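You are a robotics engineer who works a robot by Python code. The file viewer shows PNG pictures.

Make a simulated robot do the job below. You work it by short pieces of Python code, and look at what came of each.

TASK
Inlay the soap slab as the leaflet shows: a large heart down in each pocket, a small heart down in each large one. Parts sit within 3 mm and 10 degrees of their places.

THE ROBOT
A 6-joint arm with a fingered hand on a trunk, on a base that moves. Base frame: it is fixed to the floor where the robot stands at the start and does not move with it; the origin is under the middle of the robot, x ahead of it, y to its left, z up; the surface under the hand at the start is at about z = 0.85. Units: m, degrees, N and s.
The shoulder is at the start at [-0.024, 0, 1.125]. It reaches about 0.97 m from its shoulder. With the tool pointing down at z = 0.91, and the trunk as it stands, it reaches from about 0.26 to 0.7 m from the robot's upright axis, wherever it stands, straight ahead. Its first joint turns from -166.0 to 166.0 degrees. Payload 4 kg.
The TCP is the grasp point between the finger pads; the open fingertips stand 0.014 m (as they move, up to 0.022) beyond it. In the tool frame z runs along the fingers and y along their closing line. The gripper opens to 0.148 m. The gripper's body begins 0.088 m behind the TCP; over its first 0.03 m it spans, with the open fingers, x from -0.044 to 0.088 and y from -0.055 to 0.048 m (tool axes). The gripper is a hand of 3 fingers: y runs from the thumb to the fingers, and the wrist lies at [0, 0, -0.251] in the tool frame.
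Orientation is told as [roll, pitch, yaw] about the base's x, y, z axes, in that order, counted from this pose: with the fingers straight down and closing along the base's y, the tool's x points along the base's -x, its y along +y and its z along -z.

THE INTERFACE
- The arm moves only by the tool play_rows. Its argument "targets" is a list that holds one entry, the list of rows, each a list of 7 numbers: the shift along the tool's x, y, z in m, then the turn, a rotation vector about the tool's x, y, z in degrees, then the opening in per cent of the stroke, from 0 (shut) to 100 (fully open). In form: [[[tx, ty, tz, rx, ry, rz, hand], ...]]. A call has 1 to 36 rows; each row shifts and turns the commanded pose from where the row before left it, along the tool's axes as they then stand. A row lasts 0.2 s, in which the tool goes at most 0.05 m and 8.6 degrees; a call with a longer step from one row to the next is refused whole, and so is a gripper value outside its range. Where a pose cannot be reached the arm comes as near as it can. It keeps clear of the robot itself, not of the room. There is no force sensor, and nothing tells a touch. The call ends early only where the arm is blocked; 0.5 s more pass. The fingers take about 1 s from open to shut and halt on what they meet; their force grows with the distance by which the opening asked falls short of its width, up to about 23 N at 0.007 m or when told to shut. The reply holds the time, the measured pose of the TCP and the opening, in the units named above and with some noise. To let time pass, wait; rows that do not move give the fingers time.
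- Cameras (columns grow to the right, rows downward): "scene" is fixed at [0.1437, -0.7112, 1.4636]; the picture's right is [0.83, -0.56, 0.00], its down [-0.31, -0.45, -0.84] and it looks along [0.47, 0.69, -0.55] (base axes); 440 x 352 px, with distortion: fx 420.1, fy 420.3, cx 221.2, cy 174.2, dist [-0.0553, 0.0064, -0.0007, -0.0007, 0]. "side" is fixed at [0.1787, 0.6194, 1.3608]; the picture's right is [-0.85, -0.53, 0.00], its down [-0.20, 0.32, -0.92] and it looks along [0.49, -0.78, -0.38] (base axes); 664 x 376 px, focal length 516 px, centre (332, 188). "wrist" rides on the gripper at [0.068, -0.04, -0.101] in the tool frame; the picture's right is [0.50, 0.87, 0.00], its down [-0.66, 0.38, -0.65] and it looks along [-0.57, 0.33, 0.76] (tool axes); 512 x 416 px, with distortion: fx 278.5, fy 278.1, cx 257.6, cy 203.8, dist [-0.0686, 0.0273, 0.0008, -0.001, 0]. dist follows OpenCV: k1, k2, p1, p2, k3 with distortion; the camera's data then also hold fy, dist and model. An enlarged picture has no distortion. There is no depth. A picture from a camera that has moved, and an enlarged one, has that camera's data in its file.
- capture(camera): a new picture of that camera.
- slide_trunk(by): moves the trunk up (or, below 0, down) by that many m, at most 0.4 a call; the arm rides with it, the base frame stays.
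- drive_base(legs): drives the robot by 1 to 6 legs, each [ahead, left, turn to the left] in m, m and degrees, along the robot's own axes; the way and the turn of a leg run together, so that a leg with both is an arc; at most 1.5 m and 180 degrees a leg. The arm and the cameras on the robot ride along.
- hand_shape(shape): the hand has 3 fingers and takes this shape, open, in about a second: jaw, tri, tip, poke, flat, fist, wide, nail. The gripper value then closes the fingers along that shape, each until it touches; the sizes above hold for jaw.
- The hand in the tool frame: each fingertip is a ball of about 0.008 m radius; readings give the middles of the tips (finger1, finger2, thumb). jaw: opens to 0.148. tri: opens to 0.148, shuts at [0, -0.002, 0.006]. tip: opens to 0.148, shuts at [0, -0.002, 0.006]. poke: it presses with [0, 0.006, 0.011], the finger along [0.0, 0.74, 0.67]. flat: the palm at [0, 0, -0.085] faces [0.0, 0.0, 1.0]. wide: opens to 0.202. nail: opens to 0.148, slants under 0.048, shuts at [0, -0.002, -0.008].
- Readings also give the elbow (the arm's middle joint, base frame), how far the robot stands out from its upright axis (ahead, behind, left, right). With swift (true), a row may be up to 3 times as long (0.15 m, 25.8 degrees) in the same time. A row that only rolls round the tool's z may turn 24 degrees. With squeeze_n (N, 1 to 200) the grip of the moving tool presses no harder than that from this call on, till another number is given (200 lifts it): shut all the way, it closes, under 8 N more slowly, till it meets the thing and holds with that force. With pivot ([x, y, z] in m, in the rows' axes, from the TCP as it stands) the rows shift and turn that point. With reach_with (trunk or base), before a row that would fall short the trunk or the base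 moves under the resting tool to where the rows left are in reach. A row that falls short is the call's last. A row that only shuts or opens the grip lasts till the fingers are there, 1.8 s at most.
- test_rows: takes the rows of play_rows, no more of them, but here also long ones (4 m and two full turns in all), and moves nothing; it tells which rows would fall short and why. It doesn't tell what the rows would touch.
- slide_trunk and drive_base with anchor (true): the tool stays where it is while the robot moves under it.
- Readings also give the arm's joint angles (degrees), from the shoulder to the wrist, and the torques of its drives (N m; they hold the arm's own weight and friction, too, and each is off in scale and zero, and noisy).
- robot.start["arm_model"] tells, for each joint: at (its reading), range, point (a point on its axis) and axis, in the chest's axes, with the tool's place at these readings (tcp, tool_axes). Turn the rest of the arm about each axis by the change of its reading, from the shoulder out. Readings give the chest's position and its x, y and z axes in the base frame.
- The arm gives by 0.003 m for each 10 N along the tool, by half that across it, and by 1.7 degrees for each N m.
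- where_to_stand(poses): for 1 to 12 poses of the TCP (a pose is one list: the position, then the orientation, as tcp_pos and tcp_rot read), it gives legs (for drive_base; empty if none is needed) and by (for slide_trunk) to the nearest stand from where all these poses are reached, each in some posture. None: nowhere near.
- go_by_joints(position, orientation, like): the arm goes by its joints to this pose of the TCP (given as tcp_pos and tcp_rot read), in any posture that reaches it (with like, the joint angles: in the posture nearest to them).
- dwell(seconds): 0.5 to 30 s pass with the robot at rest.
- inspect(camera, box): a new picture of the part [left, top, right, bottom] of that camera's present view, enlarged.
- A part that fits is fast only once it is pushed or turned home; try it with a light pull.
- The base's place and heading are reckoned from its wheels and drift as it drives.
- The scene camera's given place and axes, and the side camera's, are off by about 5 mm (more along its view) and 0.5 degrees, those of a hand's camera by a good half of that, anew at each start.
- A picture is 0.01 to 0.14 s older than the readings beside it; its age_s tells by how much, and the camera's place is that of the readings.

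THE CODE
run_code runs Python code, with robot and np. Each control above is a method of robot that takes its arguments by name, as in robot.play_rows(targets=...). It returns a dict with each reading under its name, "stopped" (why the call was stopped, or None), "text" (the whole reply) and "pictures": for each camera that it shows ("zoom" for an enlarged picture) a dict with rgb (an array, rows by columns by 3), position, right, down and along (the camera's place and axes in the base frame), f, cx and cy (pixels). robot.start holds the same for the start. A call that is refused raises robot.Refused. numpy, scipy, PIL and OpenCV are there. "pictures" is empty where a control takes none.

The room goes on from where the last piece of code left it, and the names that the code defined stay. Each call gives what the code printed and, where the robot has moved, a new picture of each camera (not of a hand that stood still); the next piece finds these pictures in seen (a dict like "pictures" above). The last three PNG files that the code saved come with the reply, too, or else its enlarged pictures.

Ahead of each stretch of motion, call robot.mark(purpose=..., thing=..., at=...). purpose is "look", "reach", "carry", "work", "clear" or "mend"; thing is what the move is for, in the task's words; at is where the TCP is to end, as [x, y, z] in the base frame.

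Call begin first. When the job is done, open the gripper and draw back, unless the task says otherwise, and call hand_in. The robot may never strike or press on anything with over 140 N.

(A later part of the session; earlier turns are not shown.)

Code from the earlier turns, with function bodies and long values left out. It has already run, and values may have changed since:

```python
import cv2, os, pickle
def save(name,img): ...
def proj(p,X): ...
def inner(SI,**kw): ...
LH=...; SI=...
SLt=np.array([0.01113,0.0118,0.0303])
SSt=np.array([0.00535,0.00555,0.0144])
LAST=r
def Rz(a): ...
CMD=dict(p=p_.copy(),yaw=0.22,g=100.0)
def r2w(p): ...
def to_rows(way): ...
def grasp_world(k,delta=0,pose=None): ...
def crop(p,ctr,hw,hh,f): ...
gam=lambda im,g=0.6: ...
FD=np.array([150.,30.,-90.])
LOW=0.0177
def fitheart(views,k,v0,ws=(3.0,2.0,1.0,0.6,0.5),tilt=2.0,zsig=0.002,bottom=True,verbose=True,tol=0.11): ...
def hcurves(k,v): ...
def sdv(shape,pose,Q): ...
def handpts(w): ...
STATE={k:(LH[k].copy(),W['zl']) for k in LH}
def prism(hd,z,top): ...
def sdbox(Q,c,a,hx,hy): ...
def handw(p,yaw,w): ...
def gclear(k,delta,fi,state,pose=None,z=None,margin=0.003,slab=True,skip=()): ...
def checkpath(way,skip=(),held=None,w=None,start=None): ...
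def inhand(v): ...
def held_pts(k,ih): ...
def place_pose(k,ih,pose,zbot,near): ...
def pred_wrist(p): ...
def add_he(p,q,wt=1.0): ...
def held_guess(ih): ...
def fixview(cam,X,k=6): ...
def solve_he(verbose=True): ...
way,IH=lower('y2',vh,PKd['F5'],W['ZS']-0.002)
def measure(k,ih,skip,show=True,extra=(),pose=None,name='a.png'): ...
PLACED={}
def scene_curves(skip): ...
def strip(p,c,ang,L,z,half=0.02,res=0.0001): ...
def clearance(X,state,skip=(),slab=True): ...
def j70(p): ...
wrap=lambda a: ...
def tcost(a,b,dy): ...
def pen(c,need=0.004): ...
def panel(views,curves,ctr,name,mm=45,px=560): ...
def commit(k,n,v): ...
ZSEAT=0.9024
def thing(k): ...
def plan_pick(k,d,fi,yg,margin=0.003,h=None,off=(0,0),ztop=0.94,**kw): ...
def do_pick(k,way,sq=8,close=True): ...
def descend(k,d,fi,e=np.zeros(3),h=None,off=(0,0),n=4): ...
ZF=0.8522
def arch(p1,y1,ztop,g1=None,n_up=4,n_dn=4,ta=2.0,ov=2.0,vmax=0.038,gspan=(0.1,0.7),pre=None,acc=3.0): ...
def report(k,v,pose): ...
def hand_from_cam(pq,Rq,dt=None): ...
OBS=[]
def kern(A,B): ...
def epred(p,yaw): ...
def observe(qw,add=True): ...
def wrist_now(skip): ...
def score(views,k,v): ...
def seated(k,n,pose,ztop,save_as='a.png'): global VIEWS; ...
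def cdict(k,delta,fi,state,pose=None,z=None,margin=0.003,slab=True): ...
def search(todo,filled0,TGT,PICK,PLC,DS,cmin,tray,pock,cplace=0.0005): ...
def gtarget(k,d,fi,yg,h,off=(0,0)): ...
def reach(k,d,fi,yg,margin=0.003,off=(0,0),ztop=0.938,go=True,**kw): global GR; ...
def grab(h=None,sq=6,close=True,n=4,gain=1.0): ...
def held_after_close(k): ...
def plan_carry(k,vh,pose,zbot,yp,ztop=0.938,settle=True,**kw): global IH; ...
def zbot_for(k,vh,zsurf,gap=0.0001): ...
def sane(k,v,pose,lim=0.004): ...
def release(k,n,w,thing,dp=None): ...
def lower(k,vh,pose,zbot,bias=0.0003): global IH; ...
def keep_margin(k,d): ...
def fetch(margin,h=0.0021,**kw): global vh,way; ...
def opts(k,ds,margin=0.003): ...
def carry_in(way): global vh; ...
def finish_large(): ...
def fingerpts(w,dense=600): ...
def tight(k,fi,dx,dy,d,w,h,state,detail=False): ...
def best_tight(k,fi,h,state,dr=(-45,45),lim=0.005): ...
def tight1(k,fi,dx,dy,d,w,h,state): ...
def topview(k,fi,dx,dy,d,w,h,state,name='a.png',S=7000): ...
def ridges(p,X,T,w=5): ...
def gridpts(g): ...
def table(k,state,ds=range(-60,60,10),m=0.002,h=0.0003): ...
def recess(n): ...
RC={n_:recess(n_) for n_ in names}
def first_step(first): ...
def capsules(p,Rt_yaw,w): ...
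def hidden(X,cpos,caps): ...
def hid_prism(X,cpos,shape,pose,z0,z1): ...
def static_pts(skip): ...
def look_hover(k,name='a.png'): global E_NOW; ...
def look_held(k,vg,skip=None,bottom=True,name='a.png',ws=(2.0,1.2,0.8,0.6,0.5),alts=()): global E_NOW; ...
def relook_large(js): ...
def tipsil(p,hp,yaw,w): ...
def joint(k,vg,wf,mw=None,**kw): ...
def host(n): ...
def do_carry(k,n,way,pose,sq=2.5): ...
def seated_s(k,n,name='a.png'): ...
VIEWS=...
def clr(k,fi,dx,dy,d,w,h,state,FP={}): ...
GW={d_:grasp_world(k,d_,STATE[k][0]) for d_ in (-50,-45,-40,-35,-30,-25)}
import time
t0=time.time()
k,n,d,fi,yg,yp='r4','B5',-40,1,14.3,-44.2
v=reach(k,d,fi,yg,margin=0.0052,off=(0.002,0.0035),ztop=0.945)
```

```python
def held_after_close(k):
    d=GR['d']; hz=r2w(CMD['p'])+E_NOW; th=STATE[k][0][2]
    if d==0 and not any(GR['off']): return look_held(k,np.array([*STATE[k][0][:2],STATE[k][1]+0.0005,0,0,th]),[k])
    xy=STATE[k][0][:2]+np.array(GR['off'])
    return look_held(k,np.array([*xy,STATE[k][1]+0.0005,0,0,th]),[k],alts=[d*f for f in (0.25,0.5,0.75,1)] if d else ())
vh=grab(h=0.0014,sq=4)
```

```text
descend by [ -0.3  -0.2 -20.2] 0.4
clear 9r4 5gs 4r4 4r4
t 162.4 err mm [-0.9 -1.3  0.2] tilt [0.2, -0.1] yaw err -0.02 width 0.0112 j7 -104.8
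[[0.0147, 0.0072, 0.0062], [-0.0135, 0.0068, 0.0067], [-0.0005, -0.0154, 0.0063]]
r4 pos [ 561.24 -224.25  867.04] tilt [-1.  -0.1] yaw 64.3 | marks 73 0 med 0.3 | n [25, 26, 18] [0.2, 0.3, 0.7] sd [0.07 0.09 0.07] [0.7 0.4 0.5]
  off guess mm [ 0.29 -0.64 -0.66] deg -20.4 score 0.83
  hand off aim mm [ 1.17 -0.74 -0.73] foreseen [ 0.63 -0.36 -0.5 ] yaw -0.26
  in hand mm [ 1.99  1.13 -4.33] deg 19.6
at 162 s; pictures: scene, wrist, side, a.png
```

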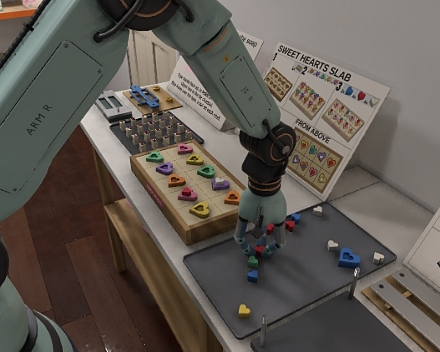

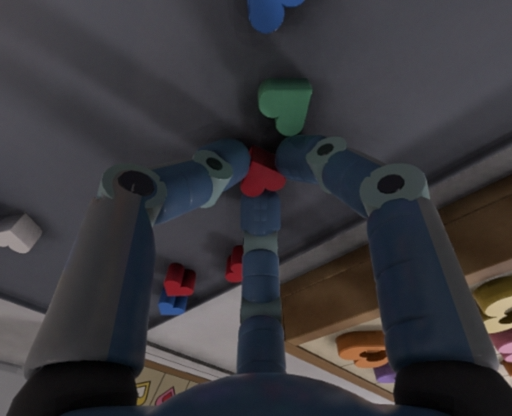

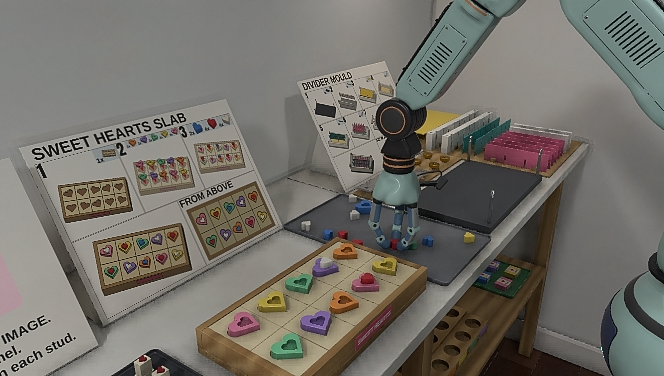

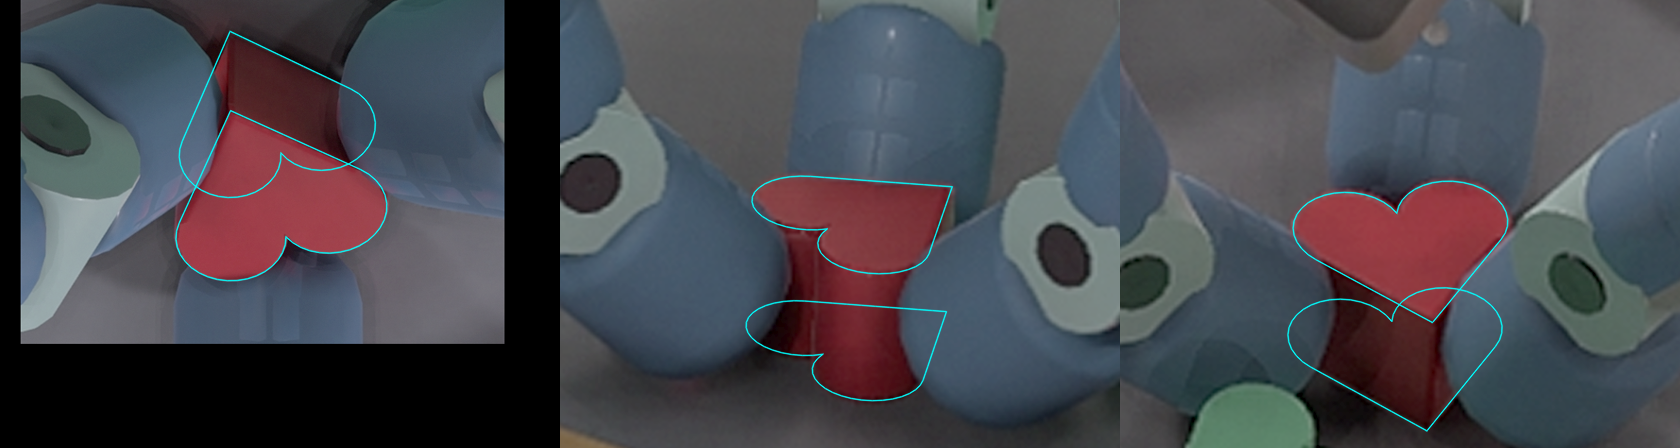

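```python
def plan_carry(k,vh,pose,zbot,yp,ztop=0.945,resid=None,**kw):
    global IH
    IH=inhand(vh); ih=(IH[0]-Rz(CMD['yaw']).T@E_NOW,IH[1]); pts=held_pts(k,IH)
    if resid is not None:   # the heart settles into the notch grip, but for resid degrees
        a=np.degrees(np.arctan2(ih[1][1,0],ih[1][0,0])); da=wrap(FD[GR['fi']]-a)
        if abs(da)>resid:
            f=resid/abs(da); Rn=Rz(FD[GR['fi']]-np.sign(da)*resid); c0=(Rz(FD[GR['fi']])@[0.0037,0,0])[:2]
            ih=(np.r_[c0+(ih[0][:2]-c0)*f,ih[0][2]],Rn)
    p1,y1=place_pose(k,ih,pose,zbot,yp); e=epred(p1,y1); p1=p1-e; IH=(ih[0]+Rz(y1).T@e,ih[1])
    a=dict(n_up=4,ta=1.8,n_dn=3,ov=2.0); a.update(kw)
    way=arch(p1,y1,ztop,**a); checkpath(way,skip=(k,),held=pts,w=LAST['grip_width'])
    rows=np.array(to_rows(way)); txt=robot.test_rows(targets=[rows.tolist()[:36]])['text'].split('\n')[0]
    print(k,'rows',len(rows),np.linalg.norm(rows[:,:3],axis=1).max().round(3),abs(rows[:,5]).max().round(1),txt); assert txt.startswith('every row')
    return way
way=plan_carry(k,vh,RC[n],ZSEAT+0.004,yp,resid=8)
vh=do_carry(k,n,way,RC[n],sq=3)
```

```text
clear 4gs 12gs 61rim 67box 57box 45box 34box 30o1 23o1 23o1 18o1 9o1 4o1
r4 rows 13 0.025 7.9 every row is in reach
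t 165.3 err mm [-2.1  0.1 -0.3] tilt [0.1, 0.1] yaw err 0.08 width 0.0129 j7 -30.7
[[0.0114, 0.0062, 0.0055], [-0.0107, 0.0058, 0.0047], [0.0006, -0.0119, 0.006]]
r4 pos [593.87 -89.15 922.16] tilt [1.3 2. ] yaw -9.2 | marks 89 75 med 0.3 | n [11, 2, 4] [0.3, 0.1, 0.7] sd [0.27 0.1  0.19] [1.1 2.2 1.4]
  off guess mm [ 1.9  -0.46  1.36] deg -4.9 score 0.3
  hand off aim mm [0.76 1.5  0.49] foreseen [ 1.04  0.87 -0.71] yaw 0.04
  in hand mm [ 5.37 -0.11 -4.18] deg 3.1
  vs target: bottom centre off mm [1.42 0.13] yaw -4.94 bottom z 907.89
at 165 s; pictures: scene, wrist, side, a.png
```

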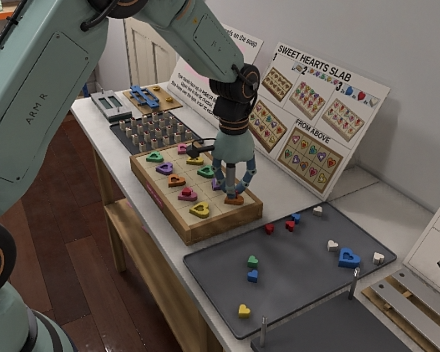

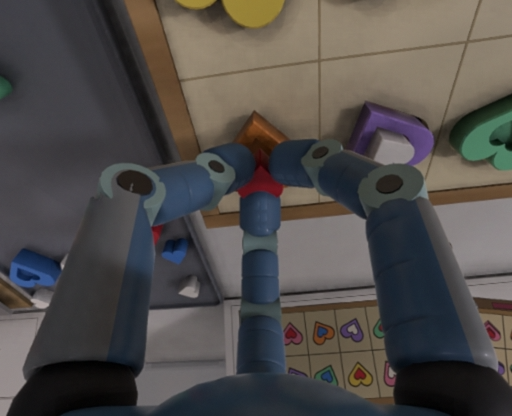

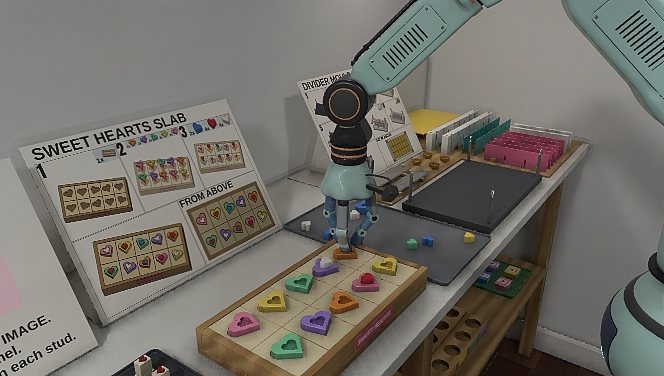

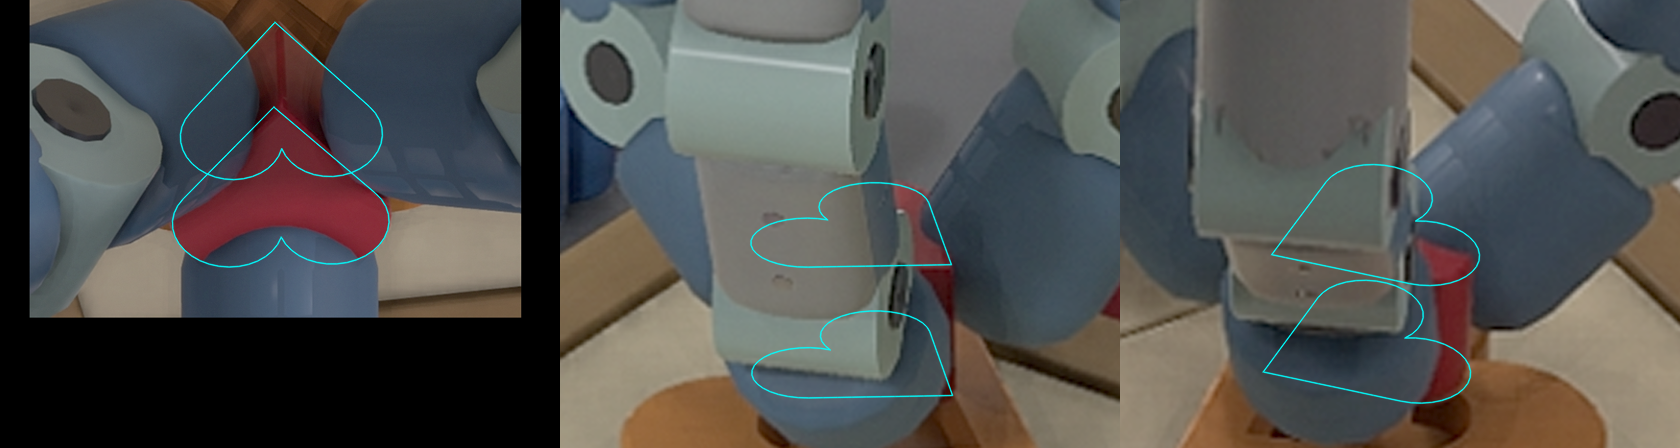

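```python
mw=None; fx=None; out=[]
g0=vh.copy(); g0[3:5]=0
cam=VIEWS[0]['position']; ray=(g0[:3]-cam); ray/=-ray[2]
for dz in (1,2,3,4):
  for along in (0.5,1):
    g=g0.copy(); g[:3]+=np.r_[ray[:2]*along,-1]*dz*1e-3
    v,q,sc=joint(k,g,0.0135,bottom=True,ws=(1.5,1.0,0.6,0.5),mw=mw,fixed=fx,tilt=4,zsig=0.003); mw=MW; fx=mw['fixed']; out.append((sc,v)); print(sc)
v=max(out,key=lambda a:a[0])[1]
v,q,sc=joint(k,v,0.0135,bottom=True,ws=(0.6,0.5),mw=mw,fixed=fx,tilt=4,zsig=0.003); report(k,v,RC[n])
panel(VIEWS,hcurves(k,v),v[:3]-[0,0,0.007],'a.png',mm=28,px=600)
panel(VIEWS,[],v[:3]-[0,0,0.007],'b.png',mm=28,px=600)
```

```text
r4 pos [593.85 -89.14 922.18] tilt [0.9 2.4] yaw -10.2 | marks 93 75 med 0.2 | n [12, 1, 3] [0.3, 0.1, 0.7] sd [0.33 0.11 0.22] [1.3 2.8 1.4]
15
r4 pos [593.84 -89.07 922.13] tilt [0.7 1.2] yaw -8.9 | marks 91 76 med 0.2 | n [12, 1, 4] [0.2, 0.2, 0.7] sd [0.27 0.07 0.2 ] [1.  2.2 1.6]
16
r4 pos [593.99 -89.12 922.09] tilt [0.9 3. ] yaw -9.6 | marks 94 75 med 0.2 | n [13, 1, 3] [0.4, 0.0, 0.7] sd [0.3  0.1  0.21] [1.2 2.7 1.3]
16
r4 pos [593.84 -89.15 922.18] tilt [1.1 2.5] yaw -9.9 | marks 89 75 med 0.2 | n [12, 1, 3] [0.3, 0.0, 0.8] sd [0.33 0.11 0.23] [1.3 2.7 1.4]
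15
r4 pos [593.95 -89.15 922.08] tilt [1.4 2.7] yaw -9.2 | marks 93 75 med 0.2 | n [11, 1, 4] [0.2, 0.1, 0.5] sd [0.29 0.1  0.19] [1.1 2.6 1.4]
15
r4 pos [593.25 -88.95 922.74] tilt [-1.2  1.2] yaw -12.5 | marks 89 75 med 0.2 | n [13, 1, 3] [0.2, 0.2, 2.5] sd [0.34 0.09 0.28] [1.4 2.3 1.5]
15
r4 pos [598.64 -89.26 916.61] tilt [-4.2 -0.9] yaw -10.0 | marks 90 75 med 0.2 | n [7, 0, 3] [0.3, None, 0.3] sd [0.44 0.1  0.36] [1.8 3.5 2.2]
9
r4 pos [593.98 -89.15 922.04] tilt [0.9 2.6] yaw -9.7 | marks 93 76 med 0.2 | n [12, 1, 3] [0.2, 0.0, 0.4] sd [0.29 0.1  0.18] [1.1 2.7 1.3]
16
r4 pos [592.92 -89.22 922.19] tilt [-2.2 -0.1] yaw -13.6 | marks 64 43 med 0.3 | n [13, 2, 3] [0.1, 0.1, 0.0] sd [0.25 0.07 0.16] [1.2 2.  1.2]
  vs target: bottom centre off mm [ 1.05 -0.61] yaw -9.34 bottom z 907.76
at 165 s; pictures: a.png, b.png
```

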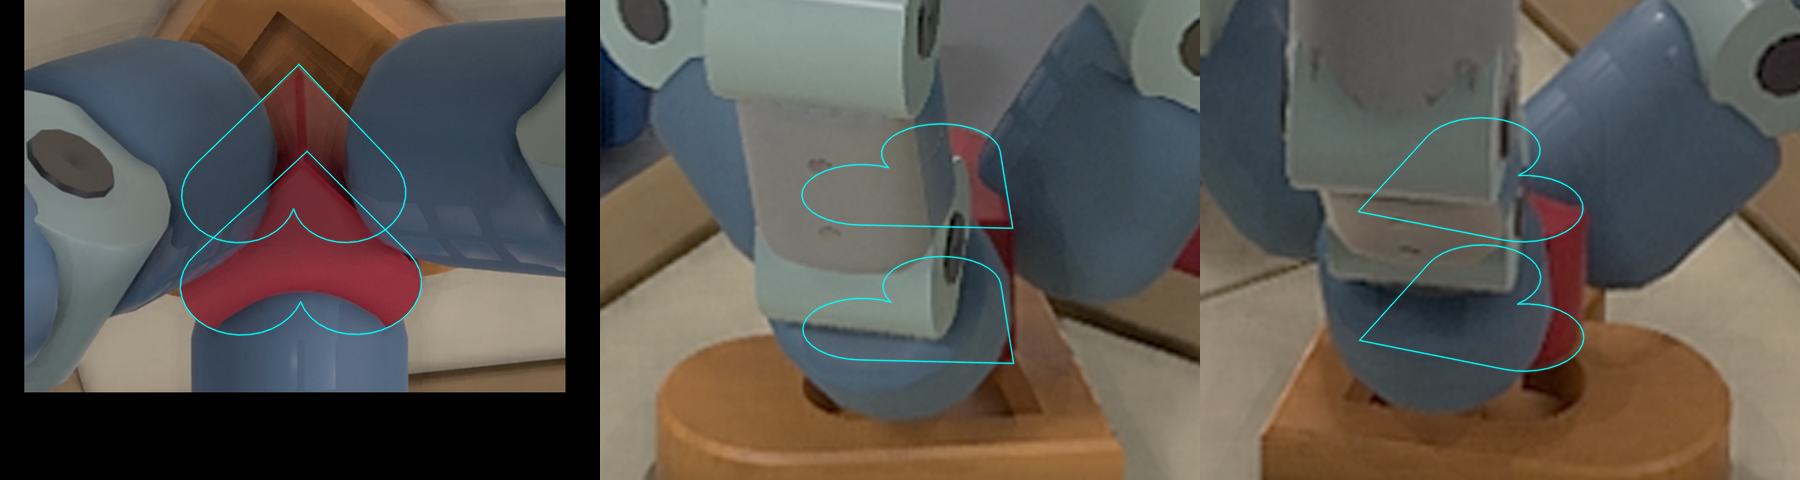

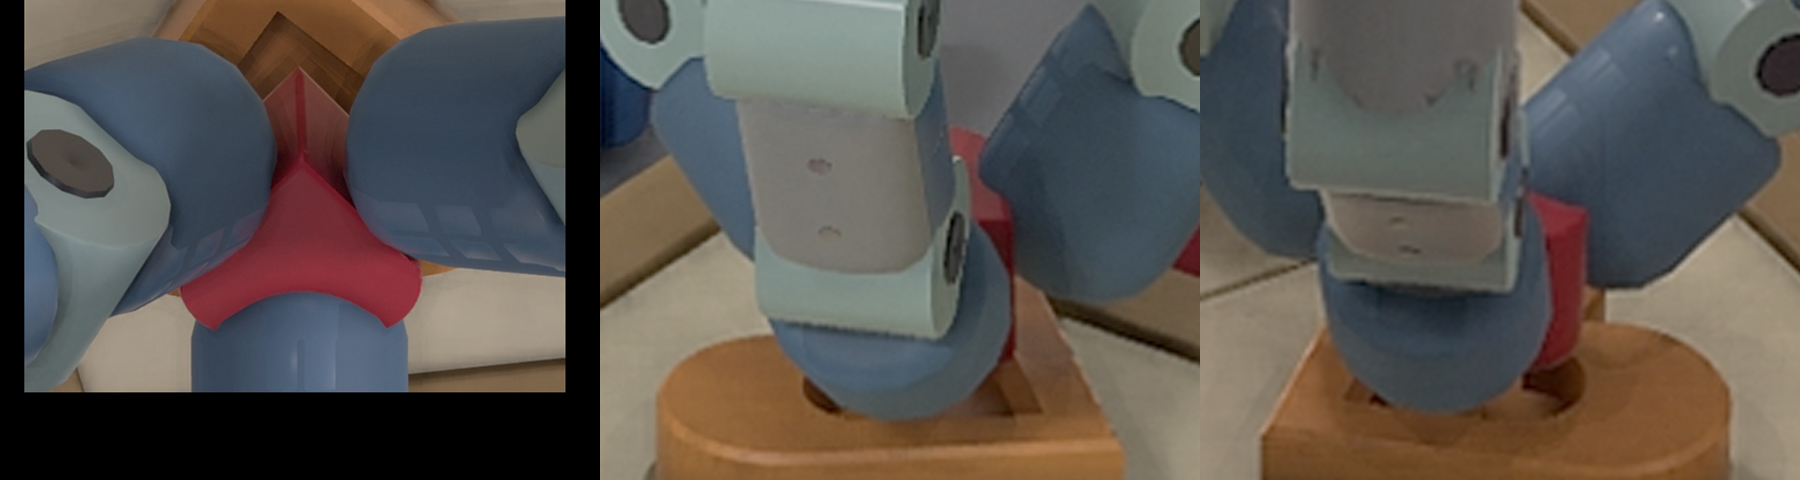

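```python
vh=np.array([0.59388,-0.08913,0.92213,*np.radians([0.8,2.0,-9.8])]); report(k,vh,RC[n])
vh=lower(k,vh,RC[n],ZSEAT+0.0008,bias=0)
def recess_curve(n): 
    P=inner(SI,n=30)[0]-[SI[3],0]
    return P
```

```text
vs target: bottom centre off mm [1.44 0.05] yaw -5.52 bottom z 907.85
correction mm [-1.33 -0.29 -4.65] deg 5.51 tangential 0.07
t 166.6 err mm [-2.  -0.4 -0.4] tilt [0.0, 0.1] yaw err 0.07 width 0.0129 j7 -36.3
[[0.0117, 0.0067, 0.0045], [-0.0107, 0.0058, 0.0047], [0.0006, -0.0119, 0.006]]
r4 pos [590.17 -90.37 915.47] tilt [-0.3  0.2] yaw -10.5 | marks 28 28 med 0.3 | n [3, 2, 0] [0.0, 0.2, None] sd [0.37 0.23 0.46] [2.8 3.  2.7]
  off guess mm [-2.32 -1.52 -2.01] deg -6.2 score 0.13
  hand off aim mm [ 0.5   0.17 -1.21] foreseen [ 0.96  0.98 -0.52] yaw -0.05
  in hand mm [ 3.2  -0.48 -4.51] deg -3.8
  vs target: bottom centre off mm [-1.8  -1.42] yaw -6.24 bottom z 901.08
  radial, tangential residual -2.18 -1.14
at 167 s; pictures: scene, wrist, side, a.png
```

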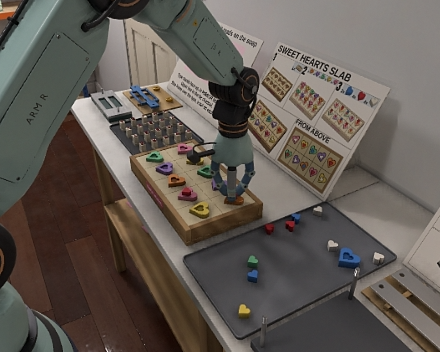

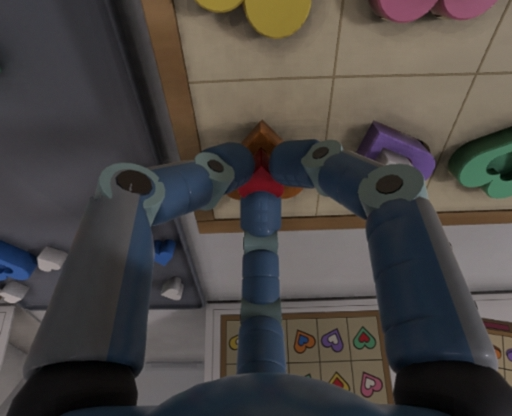

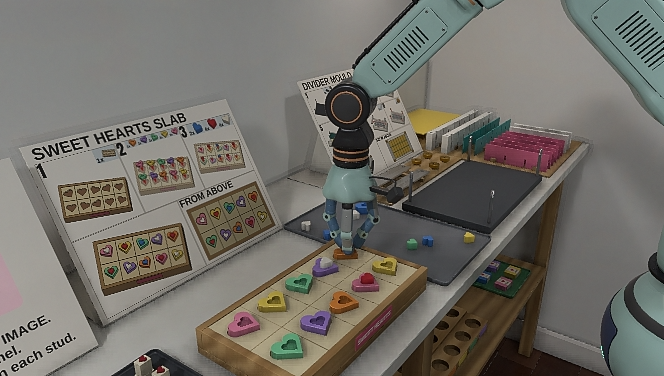

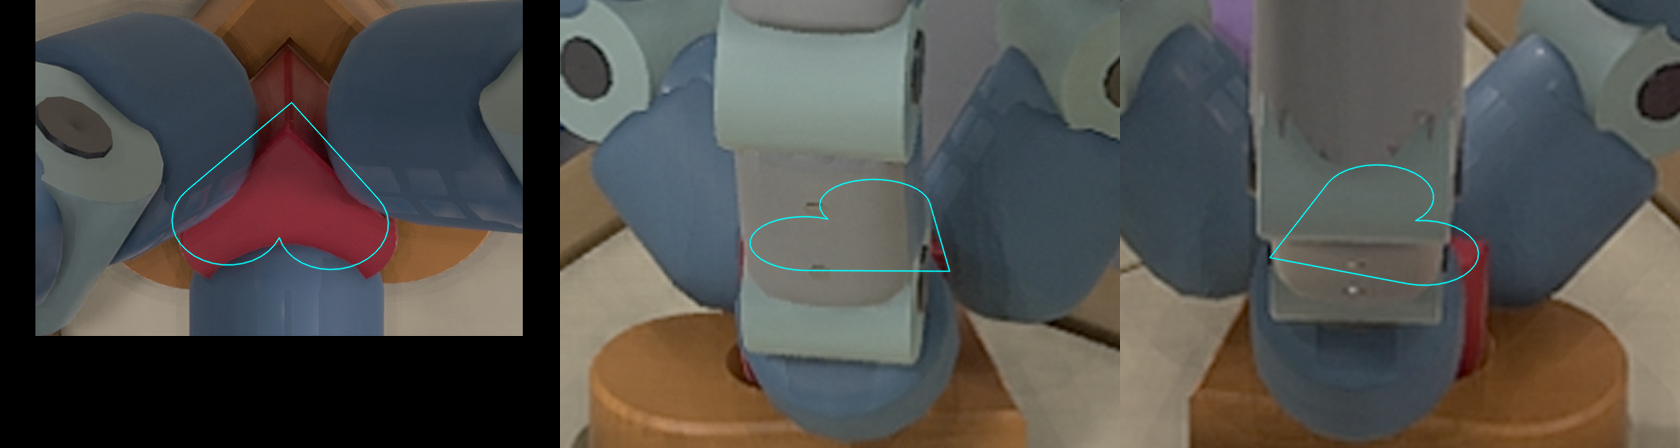

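```python
OBS.pop()
z1=robot.inspect(camera='wrist',box=[222,125,302,190])['pictures']['zoom']
save('a.png',cv2.resize(gam(z1['rgb'],0.6),None,fx=2,fy=2,interpolation=cv2.INTER_CUBIC))
panel(VIEWS[1:],[],np.r_[RC[n][:2],ZSEAT+0.003],'b.png',mm=22,px=700)
```

```text
at 167 s; pictures: a.png, b.png
```

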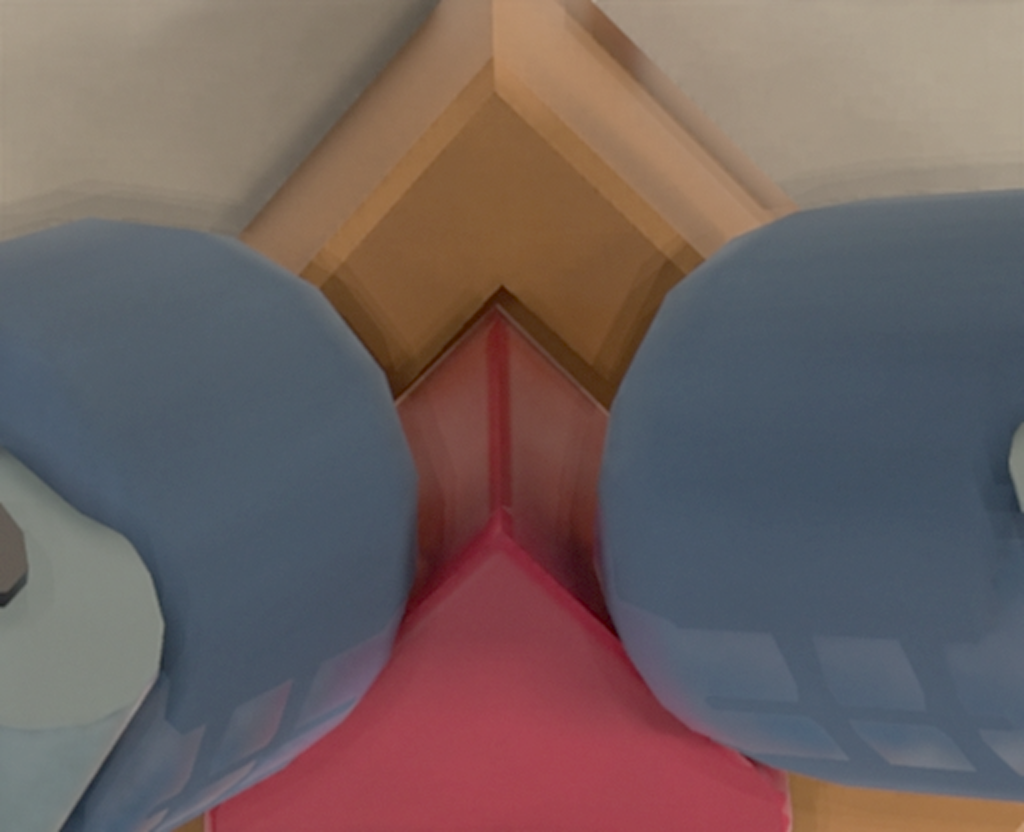

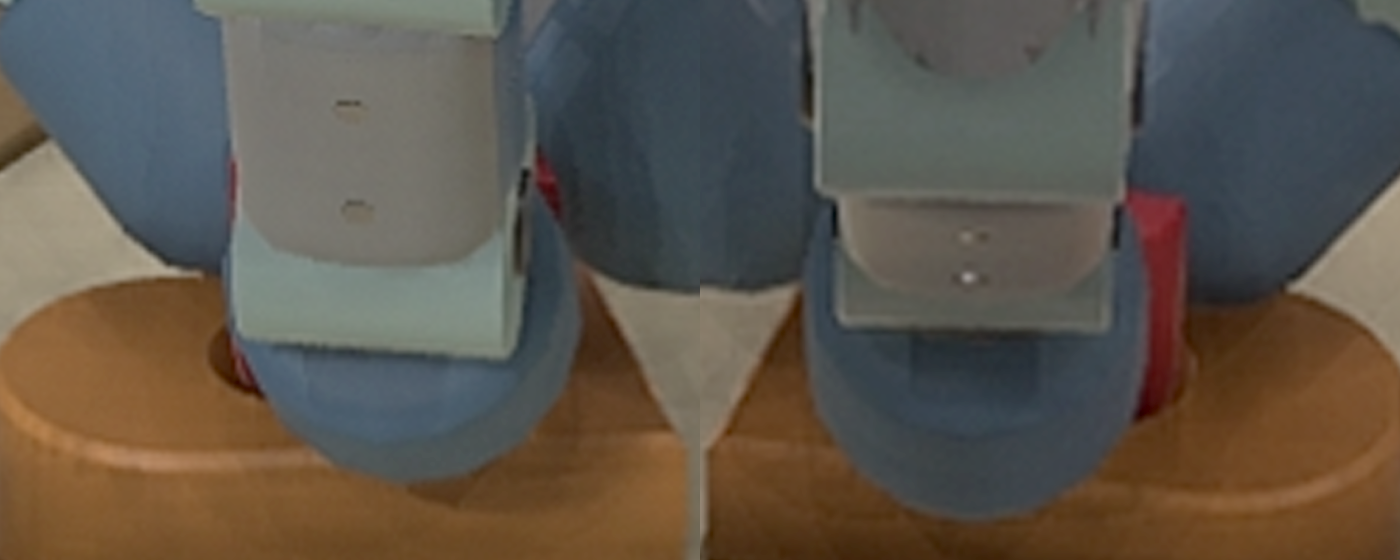

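```python
print(grasp_world('w3',-25,STATE['w3'][0])[2])
release(k,n,0.0245,thing(k))
v=seated_s(k,n)
```

```text
0.018910426965918704
t 167.9 err mm [-1.9 -0.4 -0.3] tilt [0.1, 0.1] yaw err 0.07 width 0.0245 j7 -36.3
[[0.0176, 0.0095, 0.006], [-0.017, 0.0104, 0.0046], [-0.0003, -0.0203, 0.0052]]
r4 pos [590.31 -88.85 912.21] tilt [-1.7 -2.8] yaw -8.2 | marks 49 73 med 0.2 | n [22, 0, 0] [0.4, None, None] sd [0.35 0.08 0.4 ] [1.4 2.1 1.2]
  off place mm [-1.66 -0.15  0.81] deg -3.9 score 0.91
at 168 s; pictures: scene, wrist, side, a.png
```

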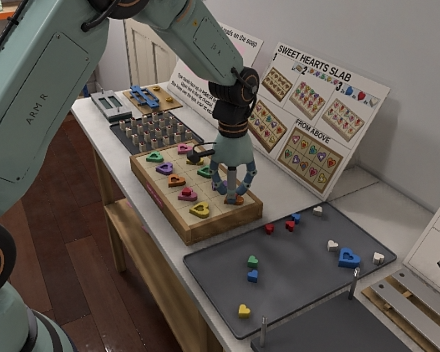

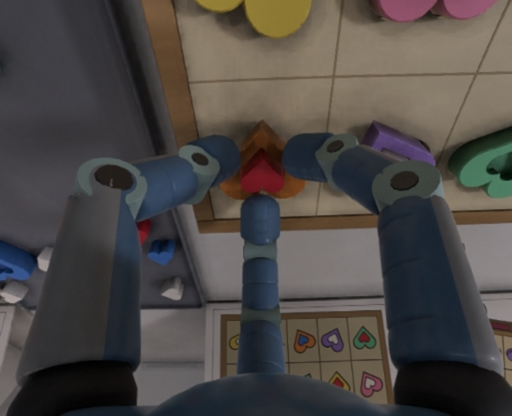

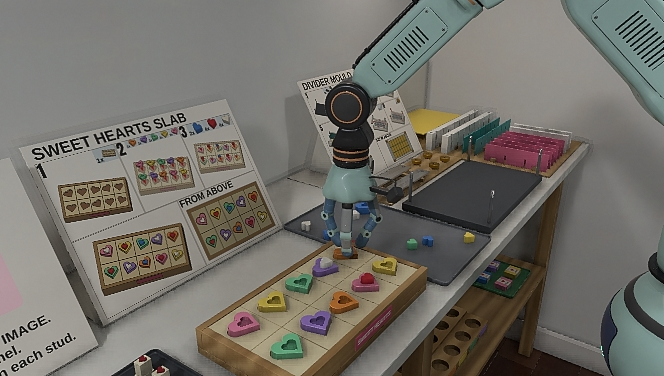

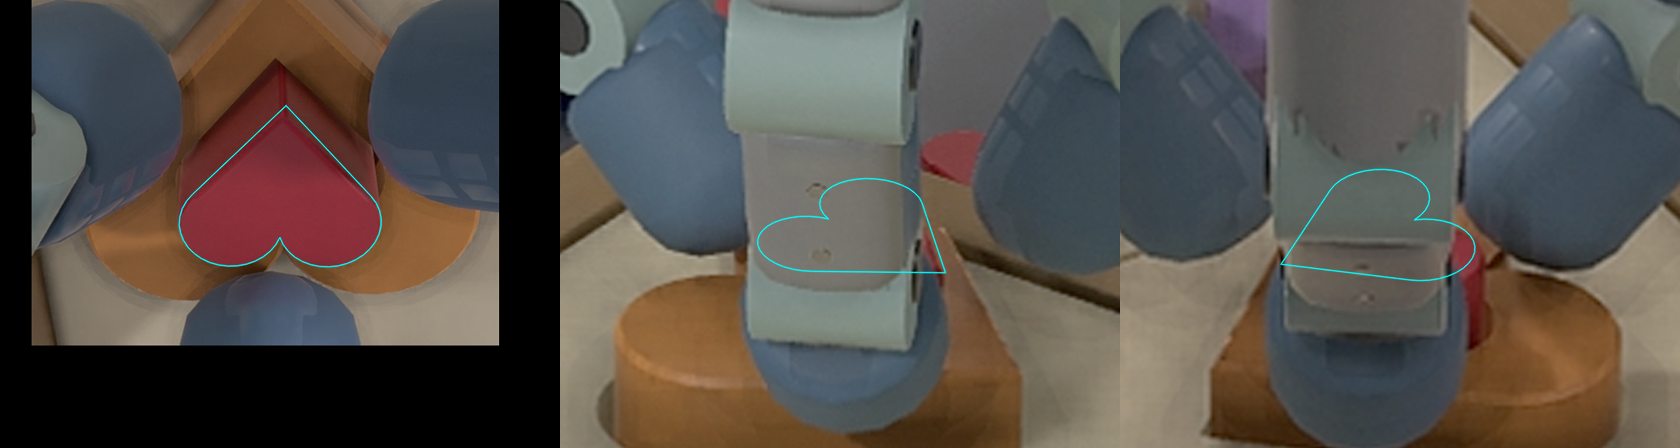

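```python
commit(k,n,np.r_[RC[n][:2],ZSEAT+0.009,0,0,RC[n][2]-np.radians(2)])
def relook_small(js,name=None):
    global VIEWS
    for j in js:
        po,top=STATE[j]; vg=np.array([*po[:2],top,0,0,po[2]]); vs=[fixview('side',vg[:3]),fixview('scene',vg[:3])]
        v=fitheart(vs,j,vg,ws=(2,1.5,1,0.6,0.5),bottom=False,tilt=1,zsig=0.002,verbose=False); sc=[round(score([p],j,v),2) for p in vs]
        print(j,PLACED[j],'top',round(v[2]*1e3,2),'vs recess',((v[:2]-RC[PLACED[j]][:2])*1e3).round(2),np.degrees(v[5]-RC[PLACED[j]][2]).round(1),'tilt',np.degrees(v[3:5]).round(1),sc)
        if min(sc)>0.6: STATE[j]=(v[[0,1,5]],v[2])
        if name: panel(vs,hcurves(j,v)[:-1],v[:3]-[0,0,0.005],name,mm=35)
for d_ in (-30,-25,-20,-15,-10,0):
    print(d_,tight1('w3',1,0,0,d_,0.0245,0.001,STATE))
k,n,d,fi,yg,yp='w3','F5',-25,1,-44.2,-59.0
way=reach(k,d,fi,yg,margin=keep_margin(k,d),ztop=0.945,go=False)
```

```text
-30 {'w3': 1.9}
-25 {'blue': 4.6, 'w3': 2.3}
-20 {'blue': 2.3, 'w3': 2.7}
-15 {'blue': 0.2, 'w3': 3.0}
-10 {'blue': -1.8, 'w3': 3.4}
0 {'blue': -5.2, 'w3': 3.9}
clear 2r4 6r4 12r4 15r4 22r4 34box 49box 70box 87rim 27w3 15w3 10w3
w3 rows 12 0.036 1.1 every row is in reach
at 168 s; pictures: scene, wrist, side
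```

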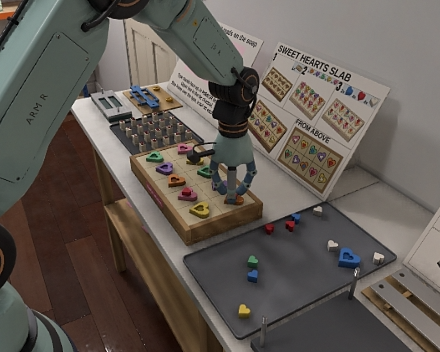

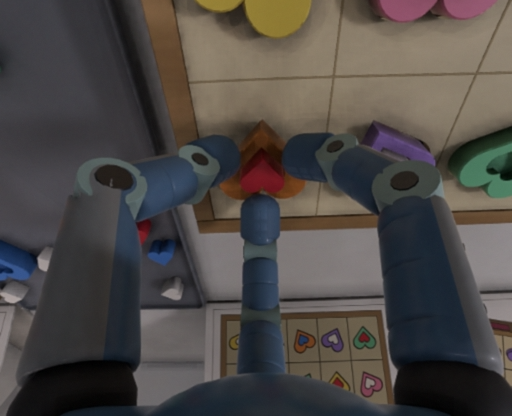

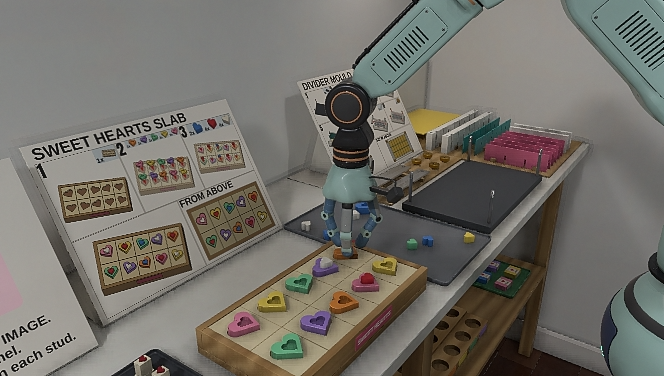

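```python
d=-23
v=reach(k,d,fi,yg,margin=keep_margin(k,d),ztop=0.945)
relook_small(['w2','r3']); relook_small(['r4'],'b.png'); relook_large(['y2'])
```

```text
clear 2r4 6r4 12r4 15r4 22r4 34box 49box 70box 87rim 27w3 15w3 10w3
w3 rows 12 0.036 0.8 every row is in reach
t 170.7 err mm [-1.2 -1.3 -0.1] tilt [0.0, 0.0] yaw err 0.43 width 0.025 j7 -55.5
[[0.0176, 0.0095, 0.006], [-0.017, 0.0104, 0.0046], [-0.0003, -0.0203, 0.0052]]
w3 pos [ 697.71 -300.61  867.28] tilt [-0.1 -0. ] yaw 10.6 | marks 20 0 med 0.1 | n [33, 26, 18] [0.7, 0.6, 0.9] sd [0.09 0.06 0.05] [0.1 0.1 0.3]
  heart off its known place mm [ 0.3  -0.04  0.08] deg -0.2
  hand off aim mm [ 3.15 -0.66 -1.8 ] foreseen [ 1.78 -0.67 -0.81] yaw 0.21
  tips above floor mm 21.02
w2 B4 top 911.48 vs recess [0.17 0.05] 2.5 tilt [-0.8  0.1] [1.0, 1.0]
r3 F4 top 911.42 vs recess [ 0.44 -0.04] -0.4 tilt [-0.1 -0.1] [1.0, 0.97]
r4 B5 top 911.37 vs recess [-0.87 -0.47] -3.2 tilt [-0.2 -0.7] [0.97, 1.0]
y2 F5 moved [-0.01 -0.    0.02] 0.1 vs pocket [0.53 0.01] 0.2 [0.92, 0.94]
at 171 s; pictures: scene, wrist, side, a.png, b.png
```

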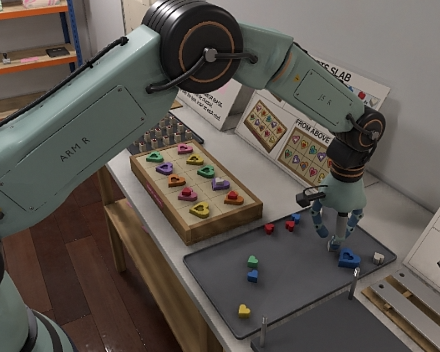

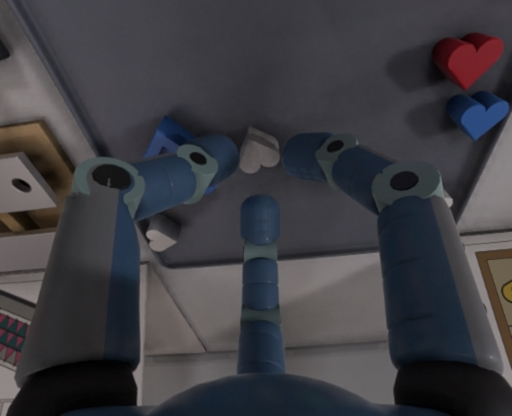

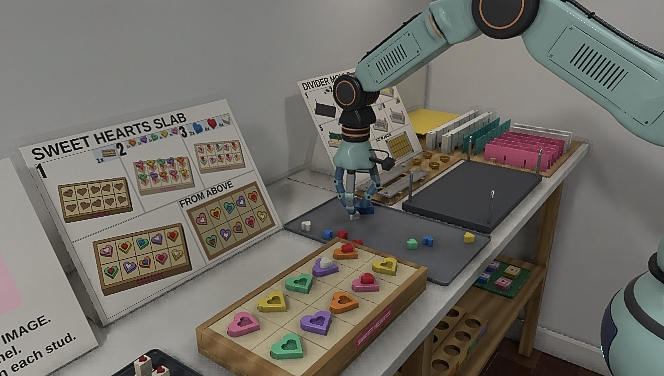

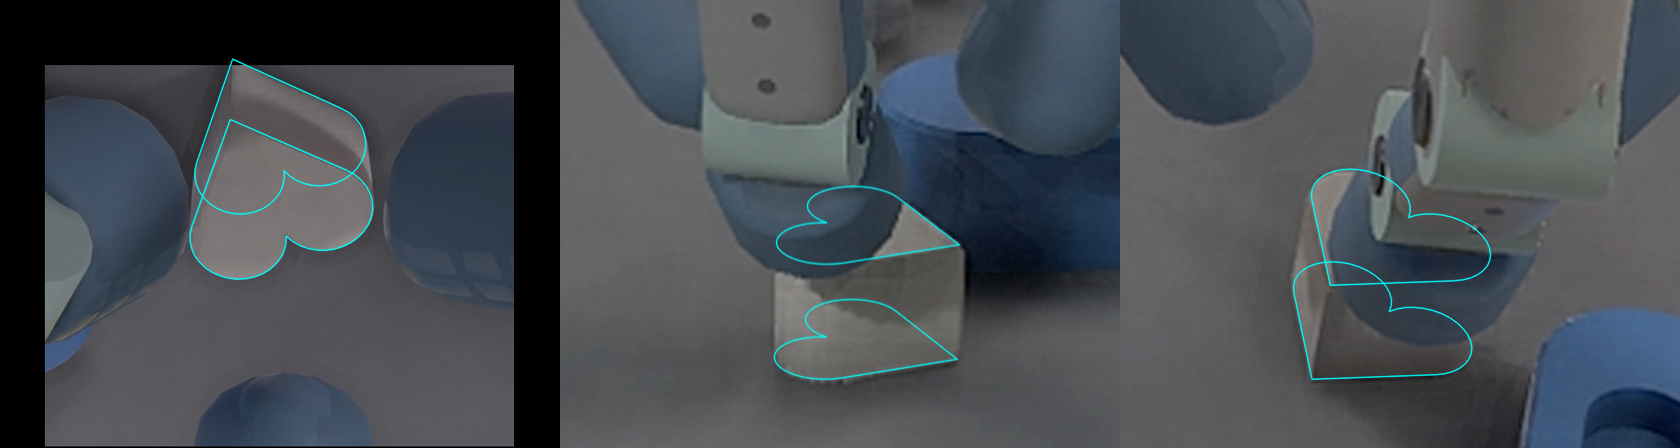

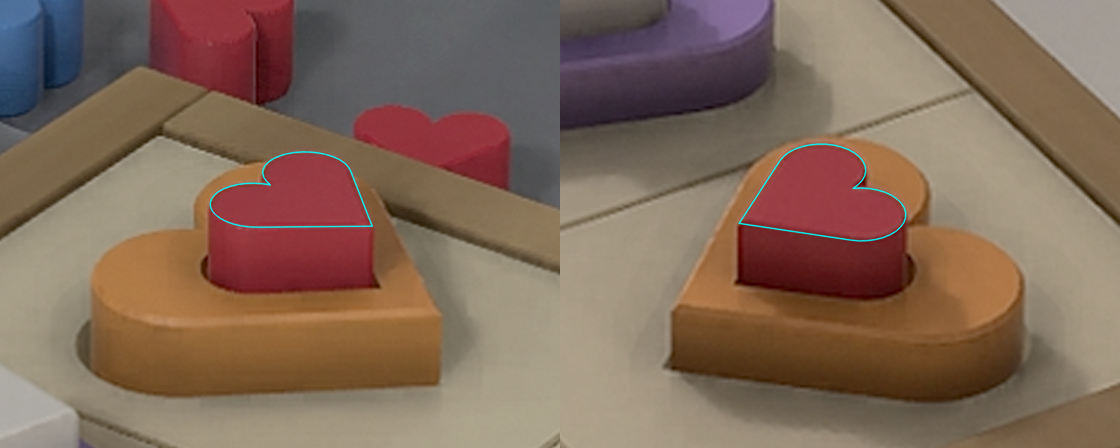

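```python
def fingercheck(es,w,name='a.png',mm=40,px=800):
    hz0=r2w(CMD['p']); ims=[]
    for cam in ('side','scene'):
        ctr=hz0-[0,0,0.012]; p=fixview(cam,ctr); hw=p['f']*mm*1e-3/((ctr-p['position'])@p['along']); q=crop(p,ctr,hw,hw*0.6,px/2/hw); im=np.ascontiguousarray(gam(q['rgb'],0.7))
        for e,c in zip(es,((0,255,255),(255,255,0),(255,0,255))):
            for P in fingerpts(w):
                X=P@Rz(CMD['yaw']).T+hz0+e; cv2.polylines(im,[cv2.convexHull(np.round(proj(q,X)*16).astype(np.int32))],True,c,1,cv2.LINE_AA,4)
        ims.append(cv2.resize(im,(px,int(px*0.6))))
    save(name,np.hstack(ims))
fingercheck([E_NOW,np.array([1.78,-0.67,-0.81])*1e-3],0.0245)
```

```text
at 171 s; pictures: a.png
```

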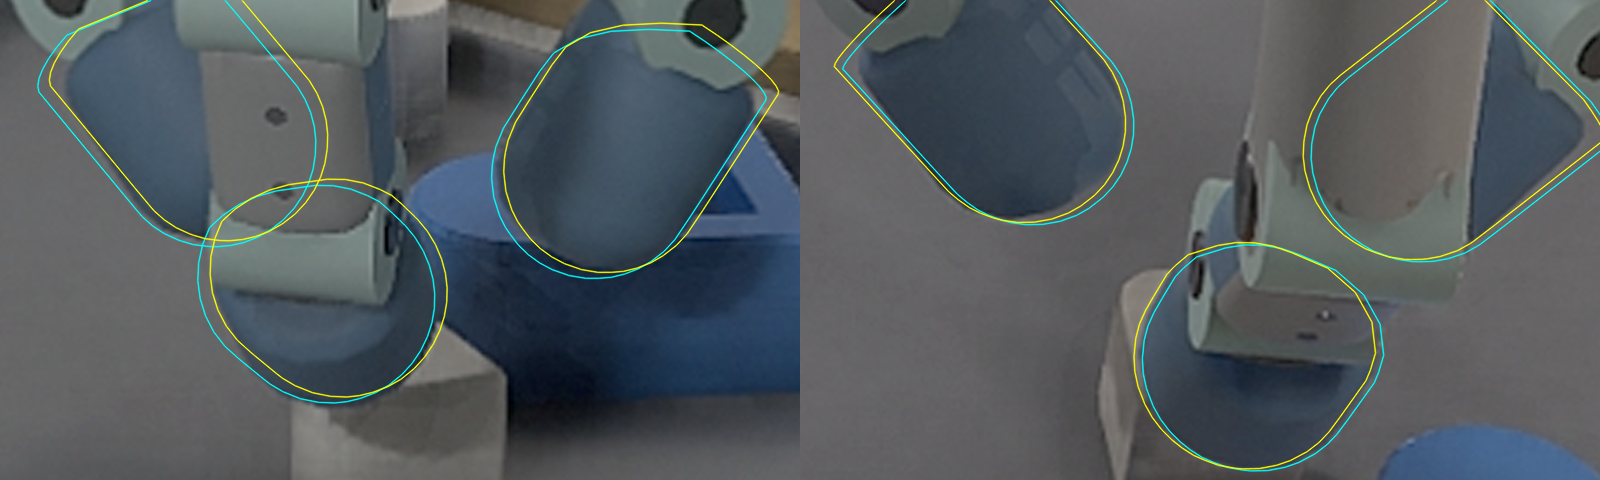

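```python
E_NOW=np.array([2.55,-0.67,-1.4])*1e-3; OBS[-1]=(OBS[-1][0],OBS[-1][1],E_NOW.copy())
vh=grab(h=0.0012,sq=4)
```

```text
descend by [ -0.5  -0.  -20.2] -0.2
clear 8blue 4w3 3w3 3w3
t 172.7 err mm [-0.6 -0.8  0. ] tilt [0.1, 0.0] yaw err 0.22 width 0.0108 j7 -55.0
[[0.011, 0.0063, 0.0066], [-0.0128, 0.0076, 0.006], [0.0005, -0.0144, 0.0058]]
w3 pos [ 698.5  -301.91  867.31] tilt [-0.6  0.8] yaw -7.8 | marks 12 0 med 0.4 | n [26, 14, 14] [0.3, 0.2, 0.3] sd [0.09 0.05 0.07] [0.4 1.3 0.4]
  off guess mm [ 0.79 -1.3  -0.39] deg -18.4 score 0.65
  hand off aim mm [ 1.85 -1.06 -0.59] foreseen [ 1.99 -0.67 -0.97] yaw 0.02
  in hand mm [ 4.11 -0.69 -4.61] deg 4.6
at 173 s; pictures: scene, wrist, side, a.png
```

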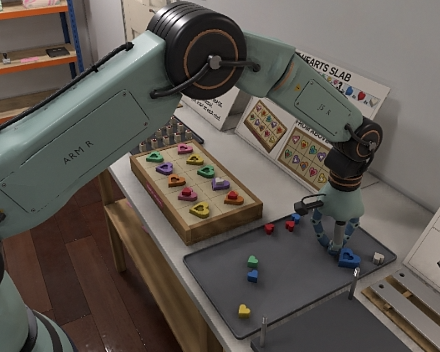

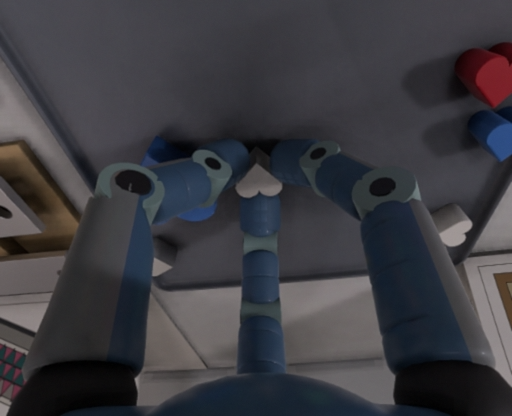

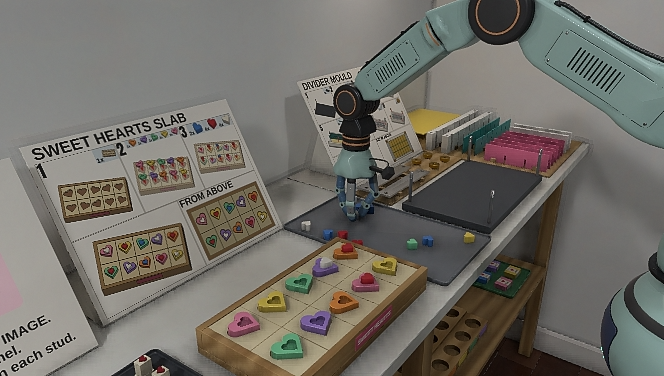

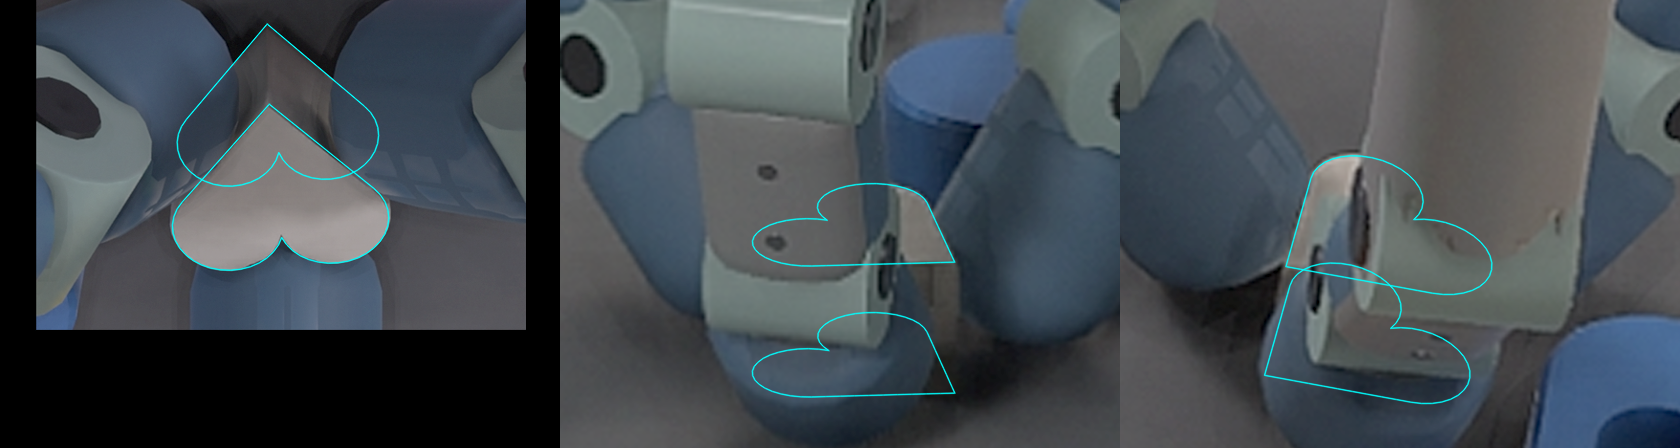

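```python
way=plan_carry(k,vh,RC[n],ZSEAT+0.004,-36,resid=3)
vh=do_carry(k,n,way,RC[n],sq=2.5)
```

```text
clear 7blue 11blue 30blue 96stud 92box 71box 52box 40box 32box 30y2 23y2 18y2 9y2 4y2
w3 rows 14 0.035 2.4 every row is in reach
t 175.9 err mm [-0.7 -1.5 -1.3] tilt [-0.1, 0.0] yaw err 0.53 width 0.0114 j7 -6.1
[[0.011, 0.0072, 0.006], [-0.0133, 0.0083, 0.0059], [0.0005, -0.0144, 0.0058]]
w3 pos [508.22 -84.12 920.53] tilt [0.9 0.9] yaw -27.3 | marks 162 73 med 0.4 | n [23, 21, 20] [0.3, 0.4, 0.7] sd [0.05 0.08 0.04] [0.5 0.5 0.4]
  off guess mm [ 0.36 -1.22 -0.27] deg 1.7 score 0.48
  hand off aim mm [-0.05 -0.11 -1.53] foreseen [ 0.05  0.55 -0.79] yaw 0.36
  in hand mm [ 4.65 -0.67 -4.14] deg 4.7
  vs target: bottom centre off mm [ 0.08 -1.07] yaw 1.75 bottom z 906.2
at 176 s; pictures: scene, wrist, side, a.png
```

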